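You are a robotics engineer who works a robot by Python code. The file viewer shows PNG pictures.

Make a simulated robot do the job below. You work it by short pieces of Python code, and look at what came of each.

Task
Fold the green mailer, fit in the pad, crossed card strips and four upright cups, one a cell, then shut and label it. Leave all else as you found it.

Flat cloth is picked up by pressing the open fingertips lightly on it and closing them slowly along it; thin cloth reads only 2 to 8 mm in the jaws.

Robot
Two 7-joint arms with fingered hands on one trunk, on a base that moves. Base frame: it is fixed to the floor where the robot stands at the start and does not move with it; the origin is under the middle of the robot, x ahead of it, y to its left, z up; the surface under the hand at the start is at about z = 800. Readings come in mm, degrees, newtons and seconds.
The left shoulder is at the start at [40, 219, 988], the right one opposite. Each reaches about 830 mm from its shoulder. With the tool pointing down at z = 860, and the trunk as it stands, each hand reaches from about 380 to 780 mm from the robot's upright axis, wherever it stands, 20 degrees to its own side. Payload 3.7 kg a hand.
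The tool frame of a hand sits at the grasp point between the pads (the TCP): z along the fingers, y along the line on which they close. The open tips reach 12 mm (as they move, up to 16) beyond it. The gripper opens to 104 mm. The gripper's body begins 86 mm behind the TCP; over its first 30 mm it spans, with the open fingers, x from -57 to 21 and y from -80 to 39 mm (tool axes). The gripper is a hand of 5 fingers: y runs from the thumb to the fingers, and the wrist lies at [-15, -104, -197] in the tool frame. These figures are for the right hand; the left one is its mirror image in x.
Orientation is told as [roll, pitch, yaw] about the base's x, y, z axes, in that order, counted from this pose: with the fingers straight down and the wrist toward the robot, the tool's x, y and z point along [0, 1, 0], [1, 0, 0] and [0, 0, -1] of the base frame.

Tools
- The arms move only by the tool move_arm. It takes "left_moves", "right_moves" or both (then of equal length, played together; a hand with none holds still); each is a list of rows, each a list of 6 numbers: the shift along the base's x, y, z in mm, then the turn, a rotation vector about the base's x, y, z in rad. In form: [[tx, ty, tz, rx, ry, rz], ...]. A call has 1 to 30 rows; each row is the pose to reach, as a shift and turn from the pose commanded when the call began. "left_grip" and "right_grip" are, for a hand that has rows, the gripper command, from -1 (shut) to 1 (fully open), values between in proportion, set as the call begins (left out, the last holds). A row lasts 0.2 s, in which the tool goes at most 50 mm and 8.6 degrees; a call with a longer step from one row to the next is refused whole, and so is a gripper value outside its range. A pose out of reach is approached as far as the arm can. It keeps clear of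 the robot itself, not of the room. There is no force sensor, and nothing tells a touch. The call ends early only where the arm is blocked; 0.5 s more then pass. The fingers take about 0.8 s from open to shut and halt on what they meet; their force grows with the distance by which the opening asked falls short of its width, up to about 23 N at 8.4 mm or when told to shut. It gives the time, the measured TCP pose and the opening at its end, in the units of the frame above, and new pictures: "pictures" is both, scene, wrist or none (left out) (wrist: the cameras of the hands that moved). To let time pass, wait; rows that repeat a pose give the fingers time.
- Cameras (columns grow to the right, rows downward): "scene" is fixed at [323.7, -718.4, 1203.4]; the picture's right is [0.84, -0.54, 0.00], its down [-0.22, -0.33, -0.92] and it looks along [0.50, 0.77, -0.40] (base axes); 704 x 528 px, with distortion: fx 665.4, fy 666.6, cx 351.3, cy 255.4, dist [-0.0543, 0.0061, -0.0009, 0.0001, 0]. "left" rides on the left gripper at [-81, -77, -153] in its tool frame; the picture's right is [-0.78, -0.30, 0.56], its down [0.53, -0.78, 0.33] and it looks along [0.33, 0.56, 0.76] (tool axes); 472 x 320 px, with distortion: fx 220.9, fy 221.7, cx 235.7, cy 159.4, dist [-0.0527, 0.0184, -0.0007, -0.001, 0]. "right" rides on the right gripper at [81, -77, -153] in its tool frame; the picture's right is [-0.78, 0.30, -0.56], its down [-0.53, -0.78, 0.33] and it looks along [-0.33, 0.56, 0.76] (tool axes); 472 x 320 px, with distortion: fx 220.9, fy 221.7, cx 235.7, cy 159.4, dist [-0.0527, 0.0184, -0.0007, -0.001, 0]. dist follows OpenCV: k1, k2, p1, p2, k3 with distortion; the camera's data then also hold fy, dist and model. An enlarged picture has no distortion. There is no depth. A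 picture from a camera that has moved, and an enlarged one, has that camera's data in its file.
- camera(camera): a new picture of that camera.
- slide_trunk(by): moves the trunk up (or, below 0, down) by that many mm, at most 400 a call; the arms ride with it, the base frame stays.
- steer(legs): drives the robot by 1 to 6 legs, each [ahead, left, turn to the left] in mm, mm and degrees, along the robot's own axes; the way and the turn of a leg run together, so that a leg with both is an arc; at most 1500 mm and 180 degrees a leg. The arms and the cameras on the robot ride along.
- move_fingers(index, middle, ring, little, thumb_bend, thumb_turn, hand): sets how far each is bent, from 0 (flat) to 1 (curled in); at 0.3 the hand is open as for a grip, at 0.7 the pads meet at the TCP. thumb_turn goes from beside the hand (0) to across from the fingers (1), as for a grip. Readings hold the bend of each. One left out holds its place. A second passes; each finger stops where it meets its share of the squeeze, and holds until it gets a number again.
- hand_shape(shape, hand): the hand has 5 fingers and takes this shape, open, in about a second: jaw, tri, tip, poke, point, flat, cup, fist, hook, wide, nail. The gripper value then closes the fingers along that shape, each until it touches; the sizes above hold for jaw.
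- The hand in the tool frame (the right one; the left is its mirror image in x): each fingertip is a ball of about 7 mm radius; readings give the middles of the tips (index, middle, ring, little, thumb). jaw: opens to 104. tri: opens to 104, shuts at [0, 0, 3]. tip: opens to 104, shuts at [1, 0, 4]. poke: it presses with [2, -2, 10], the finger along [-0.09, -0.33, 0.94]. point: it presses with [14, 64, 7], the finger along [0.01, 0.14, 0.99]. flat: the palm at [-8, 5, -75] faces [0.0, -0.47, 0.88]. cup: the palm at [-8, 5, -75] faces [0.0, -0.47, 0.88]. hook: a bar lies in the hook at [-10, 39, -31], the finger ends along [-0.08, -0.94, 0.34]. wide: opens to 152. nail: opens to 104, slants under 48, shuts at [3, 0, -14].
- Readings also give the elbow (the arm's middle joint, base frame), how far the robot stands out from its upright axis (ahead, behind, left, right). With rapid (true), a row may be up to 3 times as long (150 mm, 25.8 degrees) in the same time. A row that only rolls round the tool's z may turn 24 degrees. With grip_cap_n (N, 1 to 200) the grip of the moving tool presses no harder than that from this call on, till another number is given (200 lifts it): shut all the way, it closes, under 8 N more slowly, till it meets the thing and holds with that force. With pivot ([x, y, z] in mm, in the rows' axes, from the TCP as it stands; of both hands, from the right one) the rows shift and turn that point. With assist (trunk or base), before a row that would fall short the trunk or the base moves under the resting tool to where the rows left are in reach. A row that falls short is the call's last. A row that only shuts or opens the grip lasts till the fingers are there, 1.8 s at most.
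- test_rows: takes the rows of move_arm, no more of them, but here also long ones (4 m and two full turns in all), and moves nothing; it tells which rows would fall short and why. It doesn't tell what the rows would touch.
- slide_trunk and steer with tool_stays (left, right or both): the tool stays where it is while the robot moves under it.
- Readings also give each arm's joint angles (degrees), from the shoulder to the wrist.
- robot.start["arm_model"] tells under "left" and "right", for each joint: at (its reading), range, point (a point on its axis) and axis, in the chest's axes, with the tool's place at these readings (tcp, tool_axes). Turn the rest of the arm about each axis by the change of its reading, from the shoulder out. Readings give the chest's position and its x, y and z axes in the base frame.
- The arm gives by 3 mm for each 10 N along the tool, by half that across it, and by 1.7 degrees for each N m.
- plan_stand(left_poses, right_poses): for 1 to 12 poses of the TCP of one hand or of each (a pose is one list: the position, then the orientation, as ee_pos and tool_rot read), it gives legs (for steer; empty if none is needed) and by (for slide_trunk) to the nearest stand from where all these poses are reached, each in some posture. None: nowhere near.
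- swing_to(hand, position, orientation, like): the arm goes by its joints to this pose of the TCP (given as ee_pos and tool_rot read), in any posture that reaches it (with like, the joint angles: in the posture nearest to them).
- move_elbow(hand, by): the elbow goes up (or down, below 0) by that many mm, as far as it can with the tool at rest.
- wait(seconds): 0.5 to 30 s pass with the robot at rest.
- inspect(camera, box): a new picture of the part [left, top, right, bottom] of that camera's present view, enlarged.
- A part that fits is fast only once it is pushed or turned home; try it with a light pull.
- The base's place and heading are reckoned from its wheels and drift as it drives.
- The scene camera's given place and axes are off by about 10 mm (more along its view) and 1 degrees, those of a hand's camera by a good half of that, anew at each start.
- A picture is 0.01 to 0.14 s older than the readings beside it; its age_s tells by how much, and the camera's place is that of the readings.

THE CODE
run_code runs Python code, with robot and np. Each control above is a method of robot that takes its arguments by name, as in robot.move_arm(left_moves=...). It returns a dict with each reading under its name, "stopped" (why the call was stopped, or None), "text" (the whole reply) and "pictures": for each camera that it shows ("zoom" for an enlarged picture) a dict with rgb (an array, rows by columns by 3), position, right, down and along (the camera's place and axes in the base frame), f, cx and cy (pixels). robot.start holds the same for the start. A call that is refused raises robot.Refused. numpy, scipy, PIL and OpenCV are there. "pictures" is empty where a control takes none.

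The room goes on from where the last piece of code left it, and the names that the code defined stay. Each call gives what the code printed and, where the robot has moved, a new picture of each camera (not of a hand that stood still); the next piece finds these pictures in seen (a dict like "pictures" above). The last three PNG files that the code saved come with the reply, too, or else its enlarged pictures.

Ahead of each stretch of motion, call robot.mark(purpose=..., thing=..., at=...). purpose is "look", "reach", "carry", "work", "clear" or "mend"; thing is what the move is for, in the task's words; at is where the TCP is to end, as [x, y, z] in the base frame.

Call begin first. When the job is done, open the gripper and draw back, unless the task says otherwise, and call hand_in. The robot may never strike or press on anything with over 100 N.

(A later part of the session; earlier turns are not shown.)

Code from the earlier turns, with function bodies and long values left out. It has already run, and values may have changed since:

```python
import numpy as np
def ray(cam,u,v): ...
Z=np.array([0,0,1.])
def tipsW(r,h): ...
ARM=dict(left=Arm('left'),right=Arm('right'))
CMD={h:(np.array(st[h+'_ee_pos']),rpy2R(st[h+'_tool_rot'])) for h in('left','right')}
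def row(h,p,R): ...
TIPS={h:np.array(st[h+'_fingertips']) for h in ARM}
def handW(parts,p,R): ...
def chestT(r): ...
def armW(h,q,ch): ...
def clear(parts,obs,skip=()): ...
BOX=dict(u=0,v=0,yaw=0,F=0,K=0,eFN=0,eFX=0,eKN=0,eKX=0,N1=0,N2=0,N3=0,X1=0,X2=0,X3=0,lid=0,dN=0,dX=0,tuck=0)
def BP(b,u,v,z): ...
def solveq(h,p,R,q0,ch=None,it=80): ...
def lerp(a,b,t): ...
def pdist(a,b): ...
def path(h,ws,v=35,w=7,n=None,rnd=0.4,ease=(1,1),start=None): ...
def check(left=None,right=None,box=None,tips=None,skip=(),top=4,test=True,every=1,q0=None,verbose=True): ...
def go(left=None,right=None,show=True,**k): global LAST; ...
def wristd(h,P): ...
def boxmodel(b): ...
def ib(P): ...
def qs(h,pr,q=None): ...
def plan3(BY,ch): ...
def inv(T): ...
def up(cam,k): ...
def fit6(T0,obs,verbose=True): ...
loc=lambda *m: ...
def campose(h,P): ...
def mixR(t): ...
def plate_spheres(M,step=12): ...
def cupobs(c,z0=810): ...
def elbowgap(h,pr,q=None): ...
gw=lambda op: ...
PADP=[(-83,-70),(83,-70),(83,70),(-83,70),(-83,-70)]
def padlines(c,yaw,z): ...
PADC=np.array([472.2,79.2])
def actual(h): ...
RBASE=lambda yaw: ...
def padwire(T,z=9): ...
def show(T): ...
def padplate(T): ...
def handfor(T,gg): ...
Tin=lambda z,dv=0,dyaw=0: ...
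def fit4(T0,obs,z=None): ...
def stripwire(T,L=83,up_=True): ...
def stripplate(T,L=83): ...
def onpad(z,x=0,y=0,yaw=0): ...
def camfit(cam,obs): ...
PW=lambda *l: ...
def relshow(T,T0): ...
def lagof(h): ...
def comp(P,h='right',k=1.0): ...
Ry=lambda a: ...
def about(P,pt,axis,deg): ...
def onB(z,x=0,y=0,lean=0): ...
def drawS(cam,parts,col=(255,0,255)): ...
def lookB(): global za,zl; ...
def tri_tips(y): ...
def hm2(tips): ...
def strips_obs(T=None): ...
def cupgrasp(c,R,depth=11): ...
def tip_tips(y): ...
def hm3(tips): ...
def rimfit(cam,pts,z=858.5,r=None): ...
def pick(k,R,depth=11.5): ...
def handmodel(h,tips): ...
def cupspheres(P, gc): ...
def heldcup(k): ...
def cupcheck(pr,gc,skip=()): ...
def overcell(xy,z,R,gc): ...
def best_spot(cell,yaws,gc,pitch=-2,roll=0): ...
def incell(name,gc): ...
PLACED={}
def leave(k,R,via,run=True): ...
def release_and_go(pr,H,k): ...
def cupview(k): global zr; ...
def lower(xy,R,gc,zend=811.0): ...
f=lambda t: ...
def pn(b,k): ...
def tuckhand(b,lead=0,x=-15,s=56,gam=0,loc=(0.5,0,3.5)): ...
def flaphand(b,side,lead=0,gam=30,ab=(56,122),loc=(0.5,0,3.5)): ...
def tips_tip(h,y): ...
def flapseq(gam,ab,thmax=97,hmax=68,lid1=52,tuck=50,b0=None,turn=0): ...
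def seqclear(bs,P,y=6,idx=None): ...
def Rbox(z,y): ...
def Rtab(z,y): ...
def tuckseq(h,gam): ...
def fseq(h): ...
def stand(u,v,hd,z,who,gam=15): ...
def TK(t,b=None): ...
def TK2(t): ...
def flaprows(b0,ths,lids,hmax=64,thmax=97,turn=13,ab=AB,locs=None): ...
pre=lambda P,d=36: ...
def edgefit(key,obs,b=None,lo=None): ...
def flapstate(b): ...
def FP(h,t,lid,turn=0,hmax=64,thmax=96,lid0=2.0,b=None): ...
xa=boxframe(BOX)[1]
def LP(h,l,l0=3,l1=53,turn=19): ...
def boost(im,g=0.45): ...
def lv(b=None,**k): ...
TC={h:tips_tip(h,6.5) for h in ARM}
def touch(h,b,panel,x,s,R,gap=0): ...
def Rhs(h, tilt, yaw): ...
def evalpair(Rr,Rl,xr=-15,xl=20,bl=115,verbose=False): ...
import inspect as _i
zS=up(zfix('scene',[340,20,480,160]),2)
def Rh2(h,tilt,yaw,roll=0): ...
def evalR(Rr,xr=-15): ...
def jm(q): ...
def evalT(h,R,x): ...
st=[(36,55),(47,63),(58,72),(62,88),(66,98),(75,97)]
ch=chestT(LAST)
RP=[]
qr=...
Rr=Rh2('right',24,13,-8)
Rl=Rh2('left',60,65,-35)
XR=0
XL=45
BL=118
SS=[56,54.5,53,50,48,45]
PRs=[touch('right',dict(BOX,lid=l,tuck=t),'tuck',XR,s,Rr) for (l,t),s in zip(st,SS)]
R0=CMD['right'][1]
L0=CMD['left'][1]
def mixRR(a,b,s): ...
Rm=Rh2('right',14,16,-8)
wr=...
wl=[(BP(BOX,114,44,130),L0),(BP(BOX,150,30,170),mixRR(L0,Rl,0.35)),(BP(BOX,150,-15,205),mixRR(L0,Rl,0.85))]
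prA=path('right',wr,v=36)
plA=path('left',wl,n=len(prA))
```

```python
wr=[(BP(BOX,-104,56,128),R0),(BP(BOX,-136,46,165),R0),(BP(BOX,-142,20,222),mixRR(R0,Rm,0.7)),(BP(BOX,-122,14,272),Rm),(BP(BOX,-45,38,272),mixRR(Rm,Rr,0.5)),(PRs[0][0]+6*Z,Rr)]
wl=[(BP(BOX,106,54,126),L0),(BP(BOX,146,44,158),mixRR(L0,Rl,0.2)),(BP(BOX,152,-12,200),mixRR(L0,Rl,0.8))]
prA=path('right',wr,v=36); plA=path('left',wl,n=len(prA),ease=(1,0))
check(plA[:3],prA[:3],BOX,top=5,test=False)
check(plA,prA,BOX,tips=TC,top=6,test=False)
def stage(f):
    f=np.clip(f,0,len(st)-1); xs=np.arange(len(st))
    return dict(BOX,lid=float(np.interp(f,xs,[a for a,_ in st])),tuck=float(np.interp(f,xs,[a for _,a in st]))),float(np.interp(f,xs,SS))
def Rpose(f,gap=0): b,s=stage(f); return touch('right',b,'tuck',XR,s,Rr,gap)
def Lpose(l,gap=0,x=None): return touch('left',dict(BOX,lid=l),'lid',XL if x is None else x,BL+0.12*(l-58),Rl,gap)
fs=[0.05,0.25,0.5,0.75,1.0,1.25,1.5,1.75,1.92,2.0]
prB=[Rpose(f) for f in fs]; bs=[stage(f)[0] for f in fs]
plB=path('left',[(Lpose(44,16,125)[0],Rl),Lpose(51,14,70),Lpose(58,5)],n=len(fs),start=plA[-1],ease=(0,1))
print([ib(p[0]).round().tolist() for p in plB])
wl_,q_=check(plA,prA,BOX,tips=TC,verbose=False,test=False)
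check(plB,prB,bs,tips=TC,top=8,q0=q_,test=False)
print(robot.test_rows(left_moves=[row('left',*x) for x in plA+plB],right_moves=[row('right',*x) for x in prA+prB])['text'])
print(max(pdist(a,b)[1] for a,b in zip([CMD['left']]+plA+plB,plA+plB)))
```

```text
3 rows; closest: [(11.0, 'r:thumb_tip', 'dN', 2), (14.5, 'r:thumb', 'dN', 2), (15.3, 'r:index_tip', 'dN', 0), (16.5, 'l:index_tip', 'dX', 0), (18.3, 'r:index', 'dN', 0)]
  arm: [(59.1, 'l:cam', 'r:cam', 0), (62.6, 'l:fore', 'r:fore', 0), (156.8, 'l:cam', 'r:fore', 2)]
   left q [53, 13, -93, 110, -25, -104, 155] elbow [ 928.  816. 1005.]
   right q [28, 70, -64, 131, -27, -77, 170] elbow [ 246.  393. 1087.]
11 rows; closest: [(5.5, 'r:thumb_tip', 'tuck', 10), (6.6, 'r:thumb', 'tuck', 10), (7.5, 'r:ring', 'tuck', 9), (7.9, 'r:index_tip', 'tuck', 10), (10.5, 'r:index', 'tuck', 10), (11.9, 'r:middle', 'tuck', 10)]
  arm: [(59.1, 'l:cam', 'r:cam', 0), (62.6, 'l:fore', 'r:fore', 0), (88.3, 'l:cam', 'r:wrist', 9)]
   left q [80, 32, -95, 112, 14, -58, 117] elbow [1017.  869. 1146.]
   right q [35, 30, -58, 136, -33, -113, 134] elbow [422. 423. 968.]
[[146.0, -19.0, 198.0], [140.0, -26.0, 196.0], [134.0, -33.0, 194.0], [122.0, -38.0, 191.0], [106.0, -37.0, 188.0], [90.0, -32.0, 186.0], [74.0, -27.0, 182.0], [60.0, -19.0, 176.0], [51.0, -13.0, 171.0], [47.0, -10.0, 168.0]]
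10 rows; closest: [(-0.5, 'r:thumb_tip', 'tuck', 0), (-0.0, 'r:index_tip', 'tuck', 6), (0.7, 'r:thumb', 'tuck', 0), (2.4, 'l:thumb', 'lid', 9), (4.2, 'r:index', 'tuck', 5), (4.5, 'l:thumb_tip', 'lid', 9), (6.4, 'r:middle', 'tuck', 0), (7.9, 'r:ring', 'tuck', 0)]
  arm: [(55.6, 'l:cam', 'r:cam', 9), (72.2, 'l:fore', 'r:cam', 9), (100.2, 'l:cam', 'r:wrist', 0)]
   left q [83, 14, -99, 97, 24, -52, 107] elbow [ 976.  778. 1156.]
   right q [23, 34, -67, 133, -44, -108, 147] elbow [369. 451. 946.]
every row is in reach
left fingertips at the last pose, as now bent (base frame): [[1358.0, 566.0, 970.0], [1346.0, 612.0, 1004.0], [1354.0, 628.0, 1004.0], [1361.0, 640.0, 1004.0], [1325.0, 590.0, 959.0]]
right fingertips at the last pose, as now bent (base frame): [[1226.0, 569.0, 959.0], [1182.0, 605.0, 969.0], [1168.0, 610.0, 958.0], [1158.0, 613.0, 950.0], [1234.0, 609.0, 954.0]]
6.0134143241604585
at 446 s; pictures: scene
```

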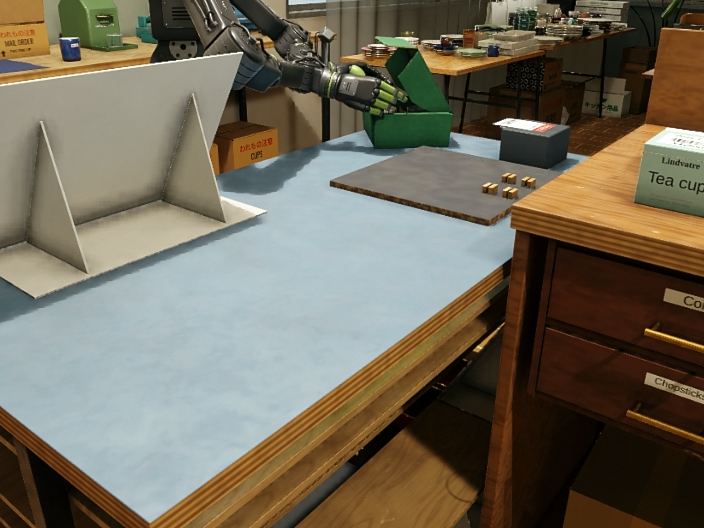

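```python
print(elbowgap('right',prA))
robot.mark(purpose='reach',thing='lid and tuck flap of the green mailer',at=[float(v) for v in prA[-1][0]])
r=go(plA,prA,left_grip=-1,right_grip=-1,grip_cap_n=20)
if not r['stopped']:
    robot.mark(purpose='work',thing='shut the lid of the green mailer',at=[float(v) for v in prB[-1][0]])
    r=go(plB,prB)
print(TIPS)
b=stage(2)[0]; lv(b)
```

```text
[(78, 1042), (73, 1066), (75, 1086), (75, 1089), (76, 1086), (80, 1079), (97, 1059), (125, 1039), (160, 1021), (183, 984), (194, 968)]
t 449.9 stopped: None robot [921.2, 935.7, -27.2] chest [923.7, 934.8, 1195.6]
  left B [901.2 432.  999.3] rpyB [-34.1 -19.4 -38.9] open 0.1 q [67, 31, -79, 113, 14, -62, 103] elbowB [1007.  877. 1089.]
  right B [ 745.   377.1 1045.1] rpyB [  65.5   -7.3 -120.8] open 0.2 q [31, 28, -54, 136, -35, -112, 130] elbowB [422. 442. 955.]
   left lag [ 0.1 -0.9  0.9] deg 0.3 tipsB [[900.4, 427.1, 997.8], [912.5, 474.2, 1039.1], [923.9, 487.9, 1034.6], [931.2, 497.9, 1032.3], [900.0, 435.2, 994.2]]
   right lag [-0.3  1.1  1.3] deg 0.3 tipsB [[746.7, 371.3, 1046.1], [698.1, 409.7, 1061.3], [688.2, 416.3, 1048.7], [679.7, 421.9, 1039.8], [747.5, 379.4, 1041.4]]
t 452.6 stopped: None robot [921.2, 935.7, -27.2] chest [924.5, 935.2, 1196.1]
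  left B [821.9 362.  967.7] rpyB [-25.3 -16.7 -53.2] open 0.1 q [71, 14, -85, 97, 22, -58, 93] elbowB [ 969.  787. 1097.]
  right B [716.2 407.4 958.8] rpyB [  65.6   -7.3 -120.8] open 0.2 q [9, 28, -53, 133, -52, -98, 137] elbowB [351. 512. 913.]
   left lag [-0.6 -1.   1.4] deg 0.0 tipsB [[819.1, 357.1, 966.0], [837.0, 393.6, 1009.4], [849.4, 406.4, 1007.3], [859.2, 413.6, 1008.0], [824.2, 365.7, 961.5]]
   right lag [-0.7  1.   0.7] deg 0.2 tipsB [[717.9, 401.7, 959.8], [669.2, 440.1, 974.9], [659.4, 446.6, 962.3], [650.9, 452.2, 953.3], [718.7, 409.7, 955.1]]
{'left': array([[ -3.7,   1.7,   4.3],
       [  9. ,  -3.6, -53.6],
       [ 25.4,  -6.9, -60. ],
       [ 36.1,  -6.6, -65.8],
       [  6. ,  -3.3,   3.2]]), 'right': array([[  2.2,   4.2,   3.8],
       [ -8.6,  -1.9, -58.8],
       [-24.8,  -4.1, -64.4],
       [-37. ,  -5.7, -70. ],
       [ -2.6,  -3.7,   2.2]])}
at 453 s; pictures: scene, right, left, c.png, a.png, b.png
```

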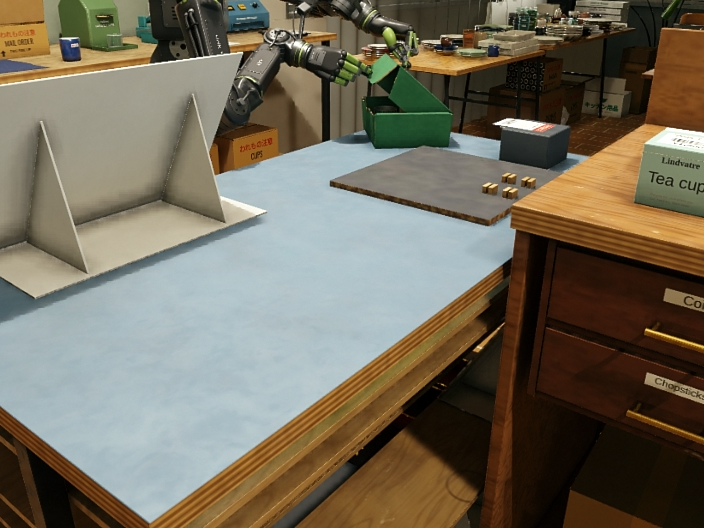

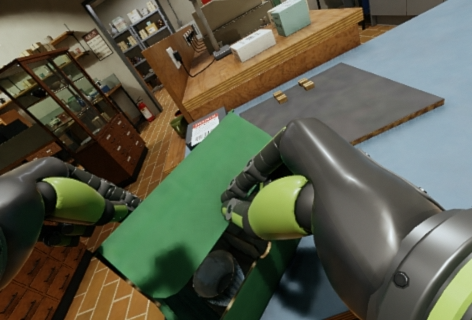

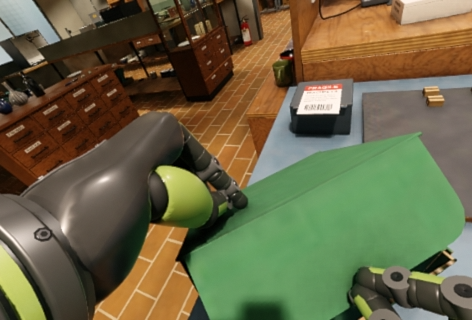

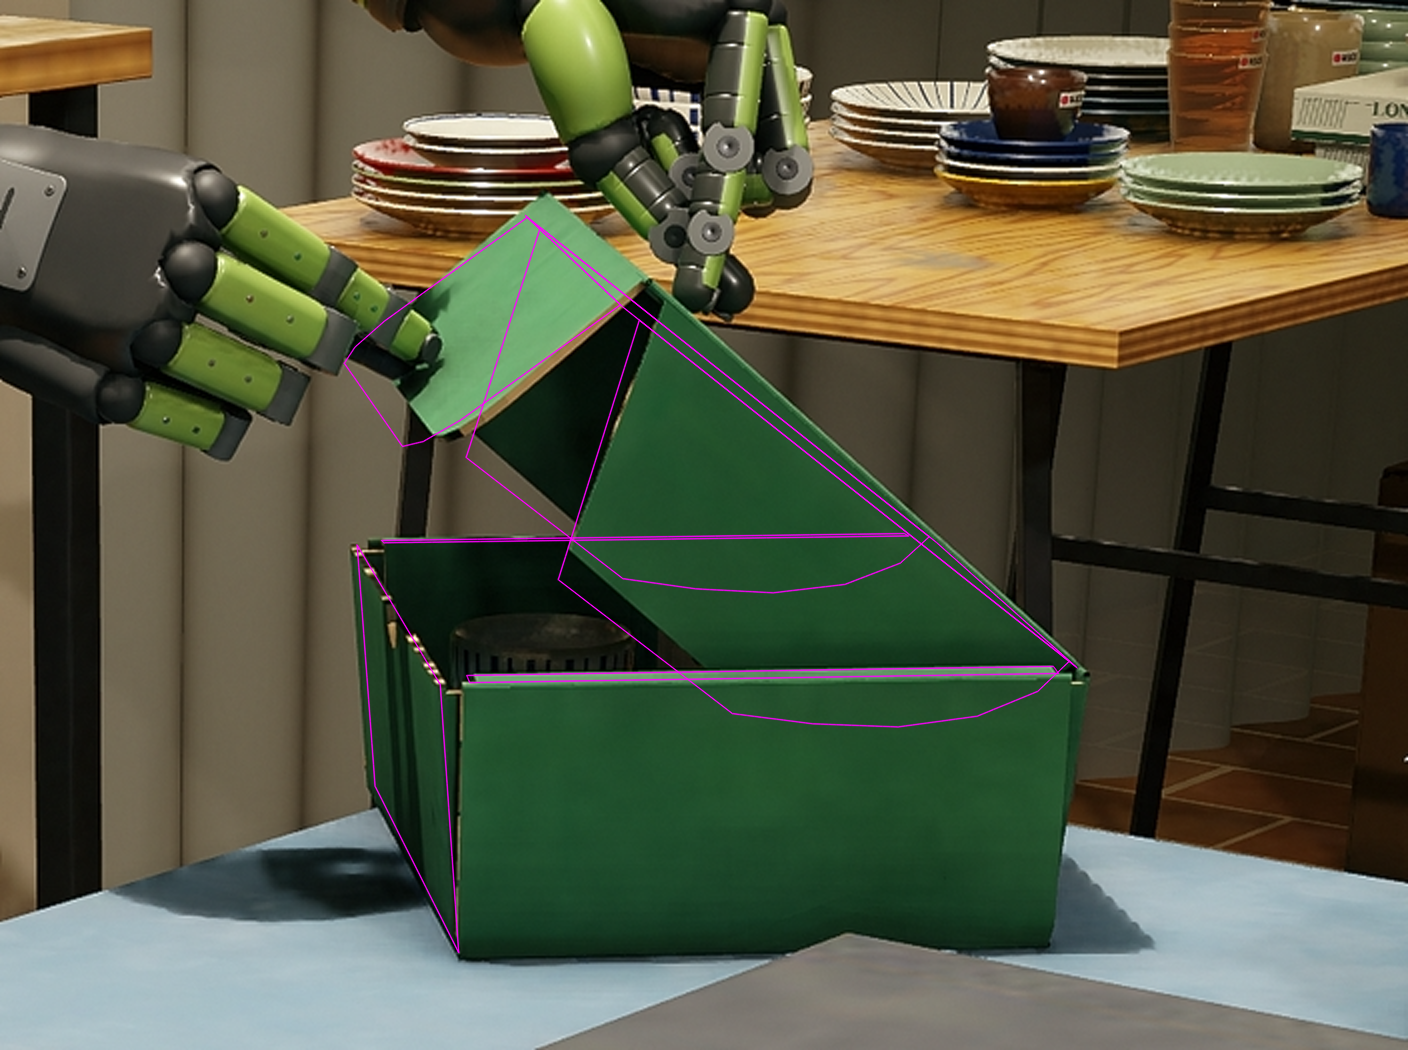

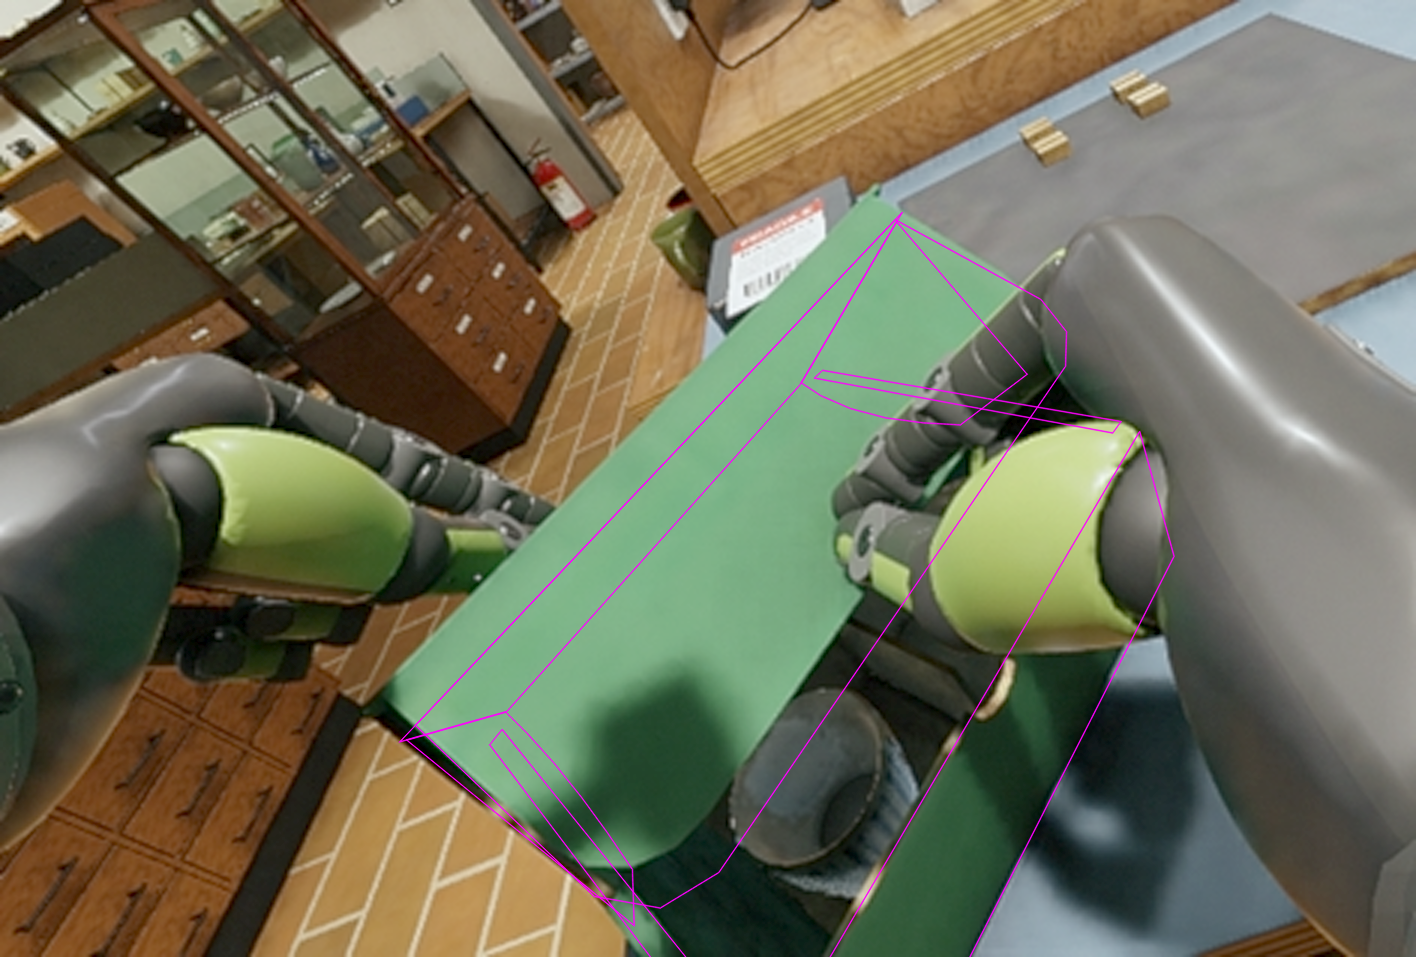

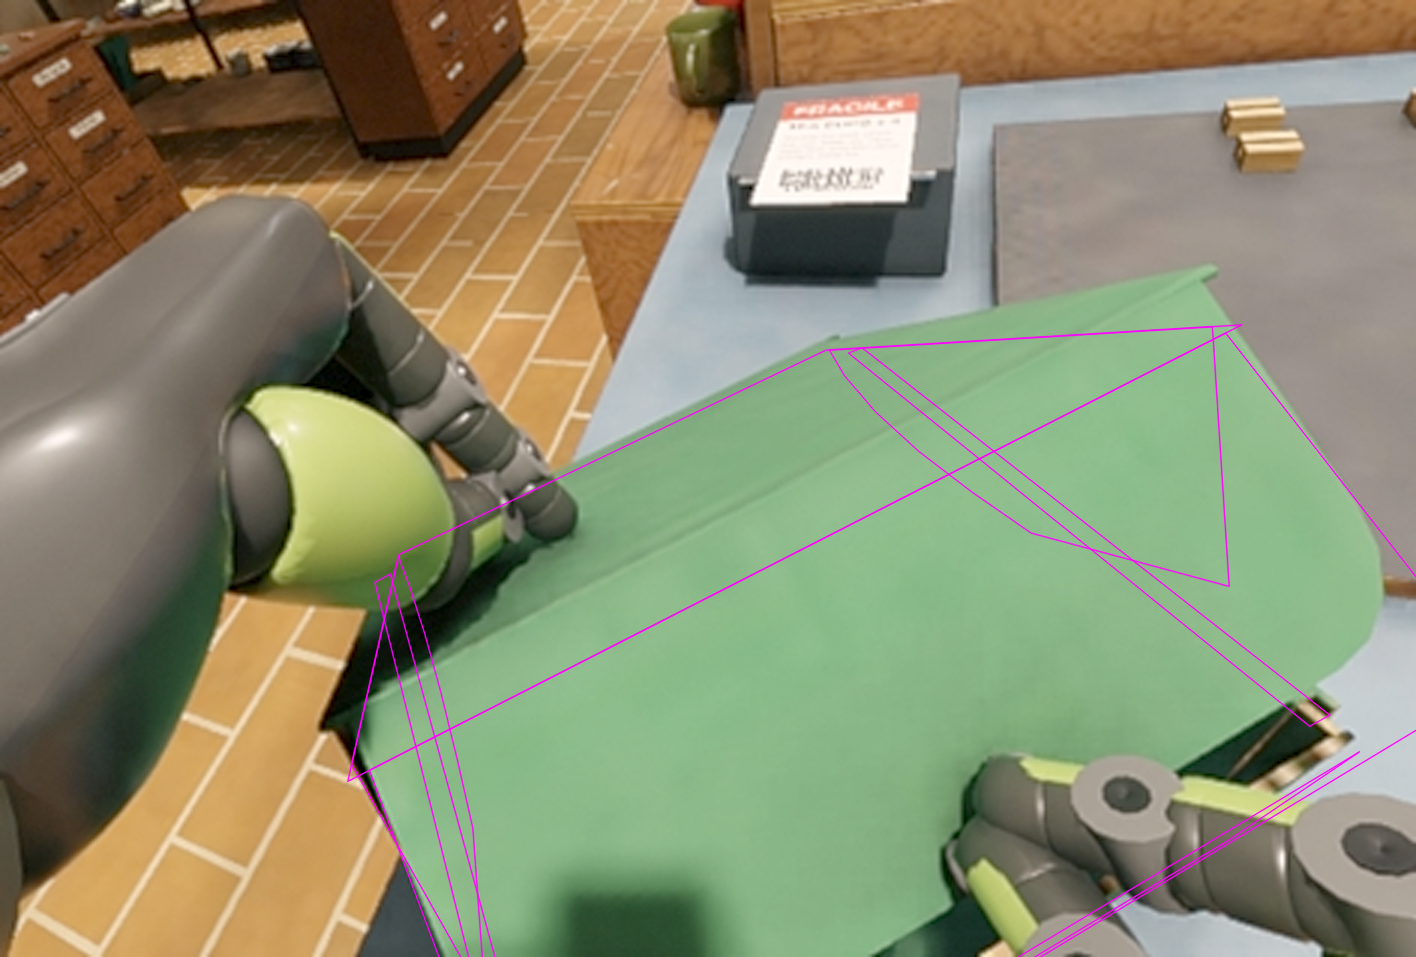

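```python
from scipy.optimize import least_squares
def onx(cam,u,v,x):
    d=ray(cam,u,v); o=cam['position']; o0=BP(BOX,x,0,0); t=((o0-o)@xa)/(d@xa); return ib(o+t*d)
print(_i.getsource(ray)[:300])
for nm,uv,x in (('hinge',(1086,672),-96),('cornerN',(650,281),-96),('cornerX',(547,196),96),('tuckN54',(478,419),-92),('tucktip',(436,437),-75),('flap corner',(571,548),-98),('F top',(441,683),-105)):
    print(nm,onx(zS,*uv,x))
for h in ARM: print(h,[ib(p).tolist() for p in tipsW(LAST,h)[[0,4]]])
BOX.update(lid=55.3,tuck=81); lv(BOX,sb=[350,40,460,150])
```

```text
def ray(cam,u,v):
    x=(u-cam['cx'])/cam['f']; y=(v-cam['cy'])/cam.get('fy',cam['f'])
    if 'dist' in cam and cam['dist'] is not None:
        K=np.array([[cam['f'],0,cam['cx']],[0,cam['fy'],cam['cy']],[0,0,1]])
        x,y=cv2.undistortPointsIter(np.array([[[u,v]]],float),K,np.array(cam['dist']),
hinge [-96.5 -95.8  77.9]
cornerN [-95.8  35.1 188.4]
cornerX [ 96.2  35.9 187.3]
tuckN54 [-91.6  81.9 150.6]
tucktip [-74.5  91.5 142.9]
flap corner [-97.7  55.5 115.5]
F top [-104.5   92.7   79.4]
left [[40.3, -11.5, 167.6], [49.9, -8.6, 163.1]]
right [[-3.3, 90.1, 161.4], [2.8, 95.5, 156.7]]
at 453 s; pictures: c.png, a.png, b.png
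```

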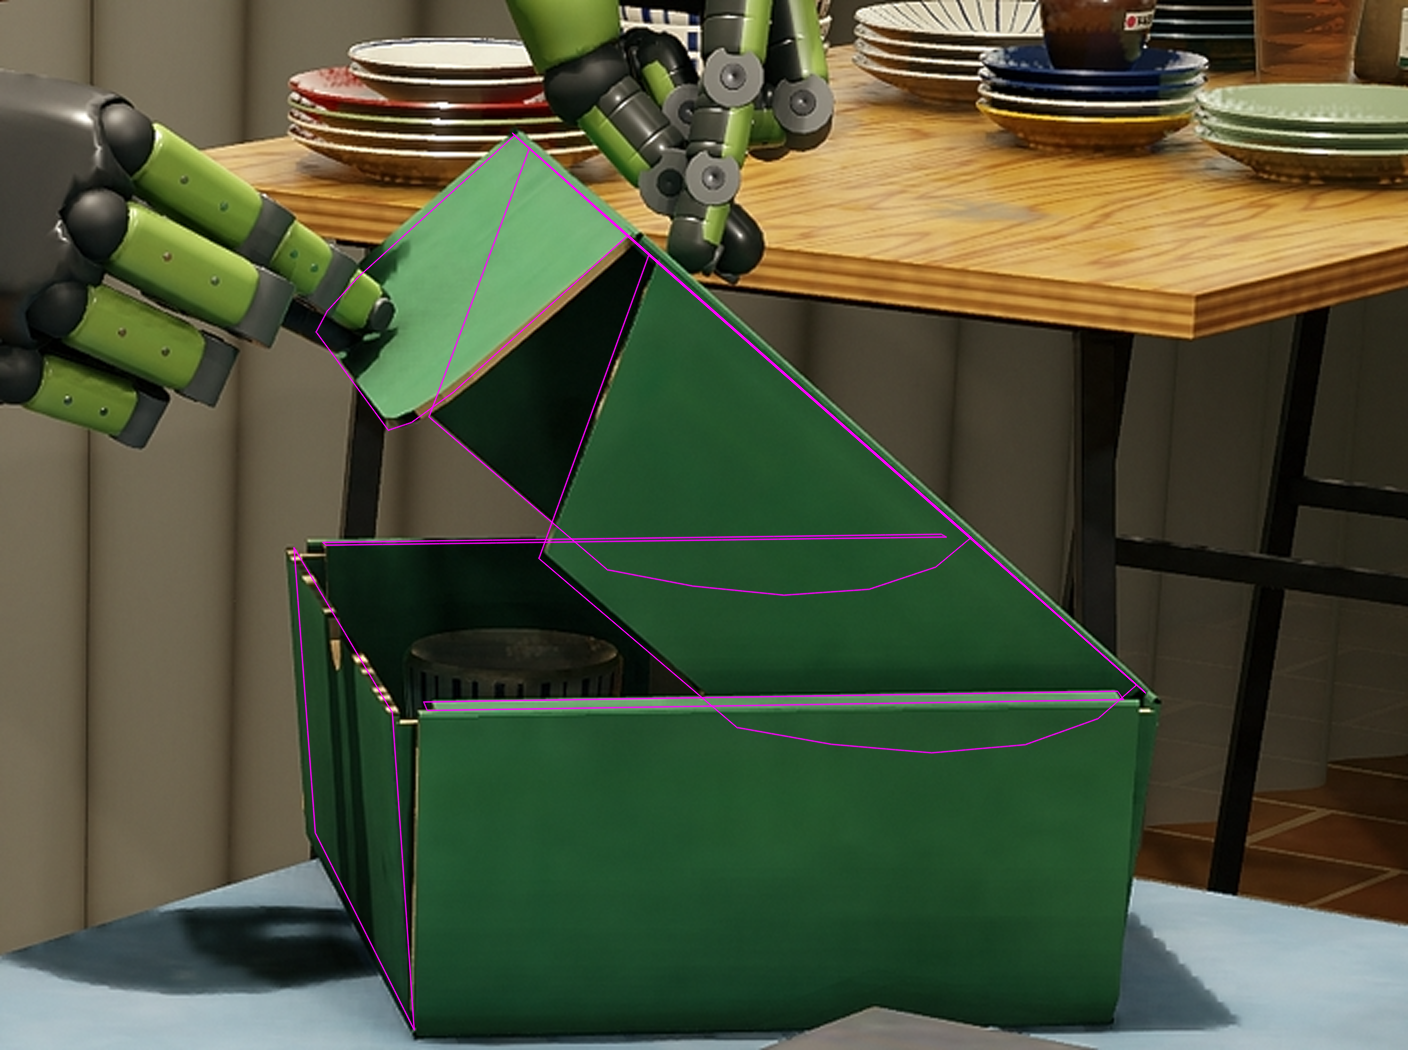

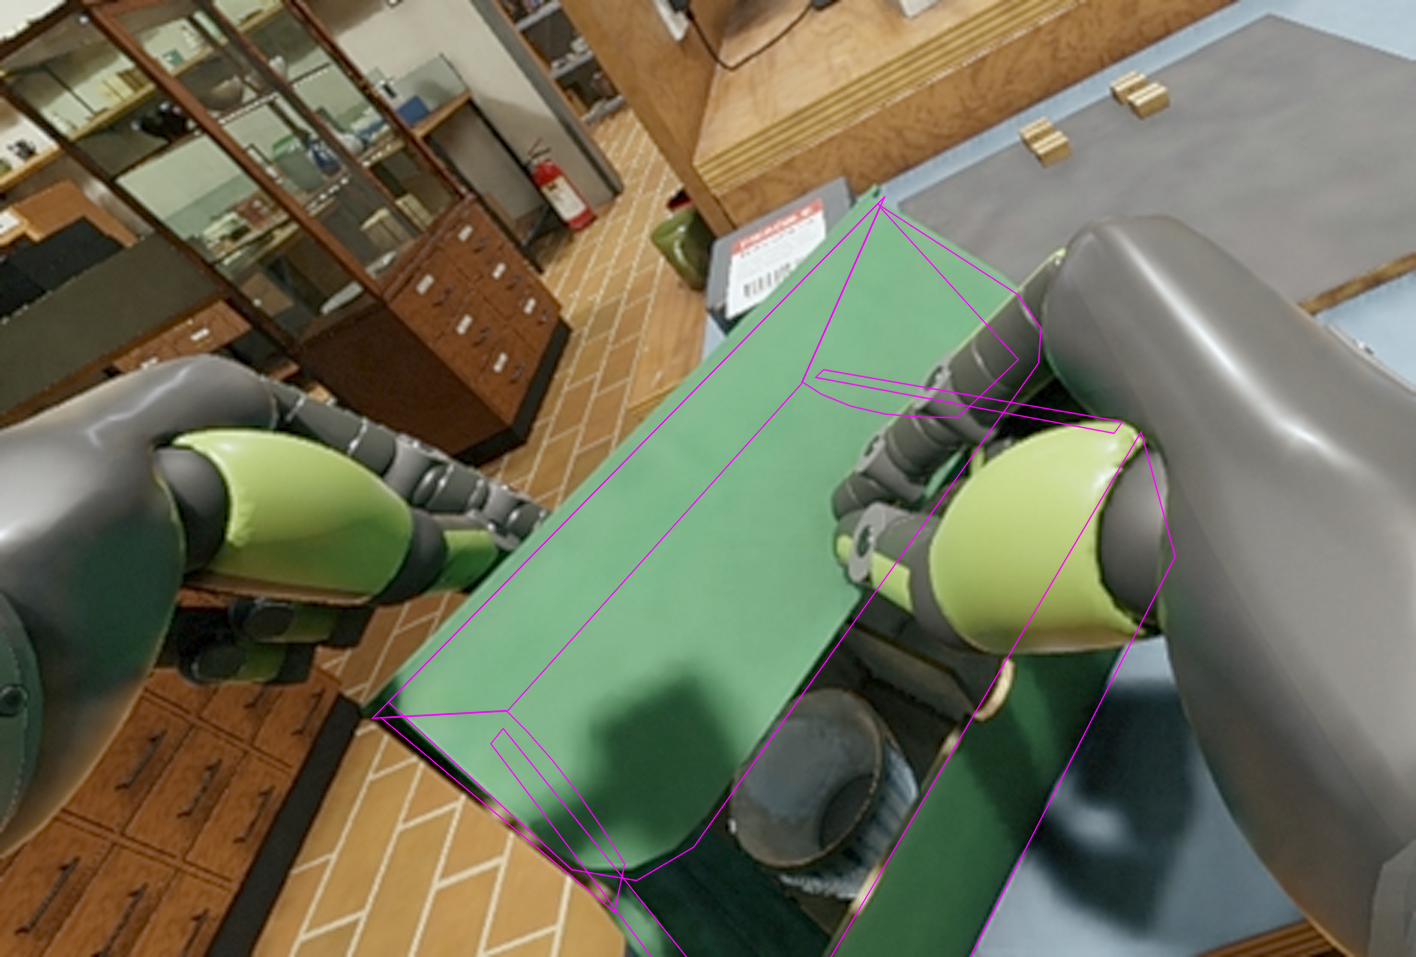

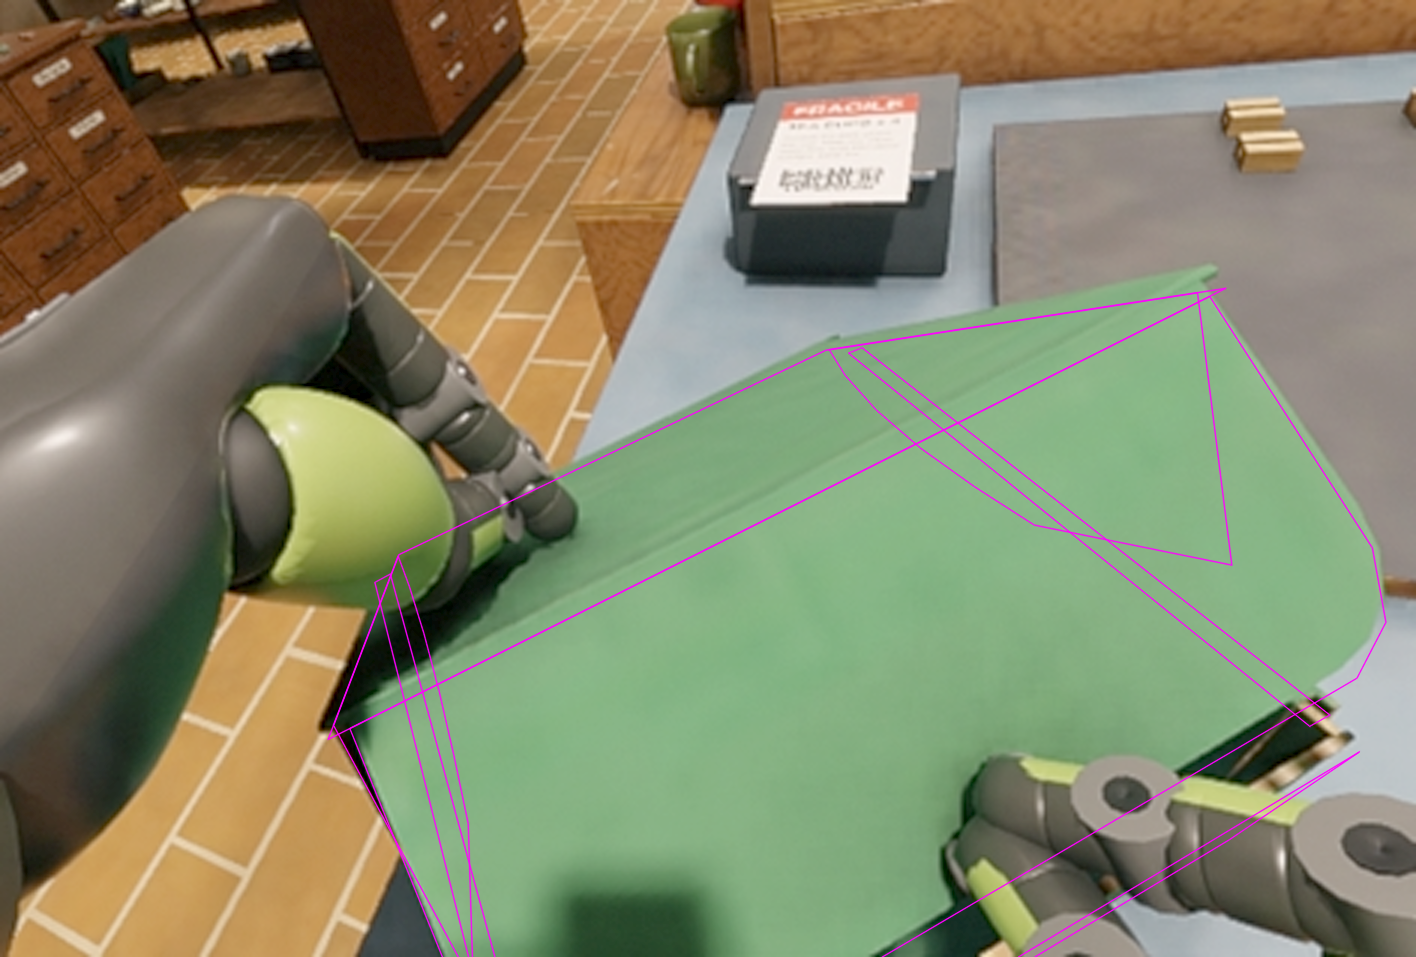

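```python
BOX.update(lid=54.8,tuck=82)
TC={h:TIPS[h].copy() for h in ARM}
def where(h,b,panel):
    o,e1,e2,n=pn(b,panel); T=tipsW(LAST,h)[[0,4]]-o; return np.round(np.c_[T@e1,T@e2,-T@n],1)
print(where('right',BOX,'tuck'),where('left',BOX,'lid'))
wR=where('right',BOX,'tuck'); wL=where('left',BOX,'lid')
sR0=wR[:,1].mean(); xR0=wR[:,0].mean(); bL0=wL[:,1].mean(); xL0=wL[:,0].mean()
oR=CMD['right'][0]-touch('right',BOX,'tuck',xR0,sR0,Rr)[0]; oL=CMD['left'][0]-touch('left',BOX,'lid',xL0,bL0,Rl)[0]
print(oR.round(1),oL.round(1))
def RP_(l,t,s,gap=0): P=touch('right',dict(BOX,lid=l,tuck=t),'tuck',xR0,s,Rr,gap); return (P[0]+oR,P[1])
def LP_(l,gap=0): P=touch('left',dict(BOX,lid=l),'lid',xL0,bL0+0.12*(l-54.8),Rl,gap); return (P[0]+oL,P[1])
seq=[(55.8,83.8,61),(57.6,87,59.6),(59.6,90.2,58),(61.6,93.2,56.4),(63.6,95.8,54.8),(65.2,97.4,53.4),(66,98,52.8)]
prC=[RP_(*x) for x in seq]; plC=[LP_(x[0]) for x in seq]; bs=[dict(BOX,lid=l,tuck=t) for l,t,_ in seq]
print([ib(p[0]).tolist() for p in prC]); print([ib(p[0]).tolist() for p in plC])
_=check(plC,prC,bs,top=8)
```

```text
[[-3.3 58.3 14.9]
 [ 2.8 65.4 15. ]] [[ 40.3 119.2  14.7]
 [ 49.9 118.6   9.4]]
[-2.8  1.4  4. ] [ 0.8  0.9 -0.7]
[[-0.8, 93.9, 155.6], [-0.8, 93.2, 148.5], [-0.8, 92.3, 141.3], [-0.8, 91.3, 134.5], [-0.8, 90.3, 128.2], [-0.8, 89.8, 123.7], [-0.8, 89.7, 121.6]]
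[[46.8, -7.9, 166.5], [46.8, -5.1, 163.9], [46.8, -2.2, 161.0], [46.8, 0.7, 157.9], [46.8, 3.5, 154.7], [46.8, 5.6, 152.1], [46.8, 6.7, 150.7]]
7 rows; closest: [(-2.4, 'l:thumb', 'lid', 0), (-1.0, 'l:thumb_tip', 'lid', 5), (4.3, 'r:index_tip', 'tuck', 6), (4.8, 'l:index_tip', 'lid', 5), (4.9, 'r:thumb_tip', 'tuck', 0), (5.1, 'l:thumb', 'tuck', 0), (8.9, 'r:index', 'tuck', 6), (9.5, 'l:index', 'lid', 0)]
  arm: [(49.2, 'l:cam', 'r:cam', 6), (62.9, 'l:fore', 'r:cam', 6)]
   left q [69, 15, -86, 99, 18, -58, 95] elbow [ 966.  795. 1085.]
   right q [7, 29, -54, 126, -53, -93, 144] elbow [341. 515. 915.]
   ['every row is in reach']
at 453 s; pictures: scene
```

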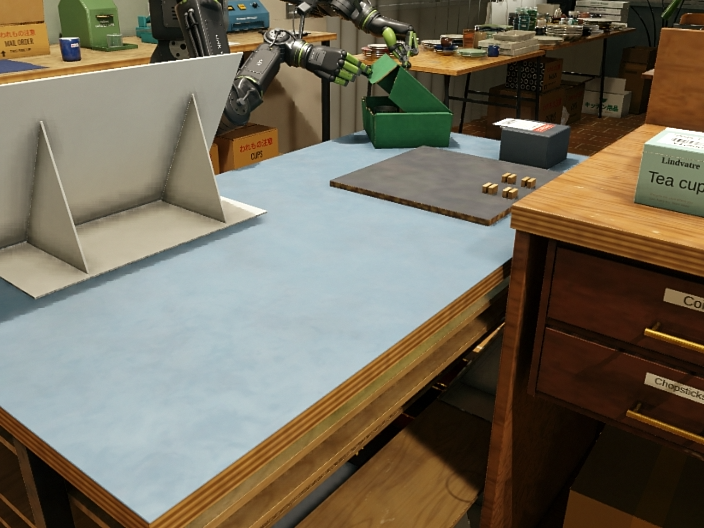

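```python
robot.mark(purpose='work',thing='shut the lid of the green mailer: aim the tuck flap',at=[float(v) for v in prC[-1][0]])
r=go(plC,prC)
BOX.update(lid=66,tuck=98); lv(BOX,sb=[350,50,460,160])
print(where('right',BOX,'tuck'),where('left',BOX,'lid'))
```

```text
t 454.9 stopped: None robot [921.2, 935.7, -27.2] chest [924.4, 933.7, 1194.0]
  left B [811.8 374.5 949.6] rpyB [-25.4 -16.7 -53.2] open 0.1 q [70, 15, -87, 99, 18, -58, 96] elbowB [ 969.  792. 1088.]
  right B [719.5 405.  921. ] rpyB [  65.6   -7.3 -120.9] open 0.2 q [7, 29, -54, 127, -53, -94, 144] elbowB [342. 515. 914.]
   left lag [ 0.2 -0.3  0.5] deg 0.1 tipsB [[804.1, 378.7, 949.0], [827.3, 404.8, 989.5], [839.8, 417.7, 988.6], [848.7, 426.2, 989.1], [818.2, 376.4, 947.8]]
   right lag [-0.5  1.9  1. ] deg 0.3 tipsB [[721.9, 400.0, 921.4], [672.6, 437.7, 937.1], [660.8, 444.6, 925.1], [654.3, 449.9, 915.5], [721.6, 407.5, 915.8]]
[[-1.5 47.2 14.7]
 [ 3.3 54.4 18. ]] [[ 44.1 128.7  10.1]
 [ 52.8 118.2  14.4]]
at 456 s; pictures: scene, right, left, c.png, a.png, b.png
```

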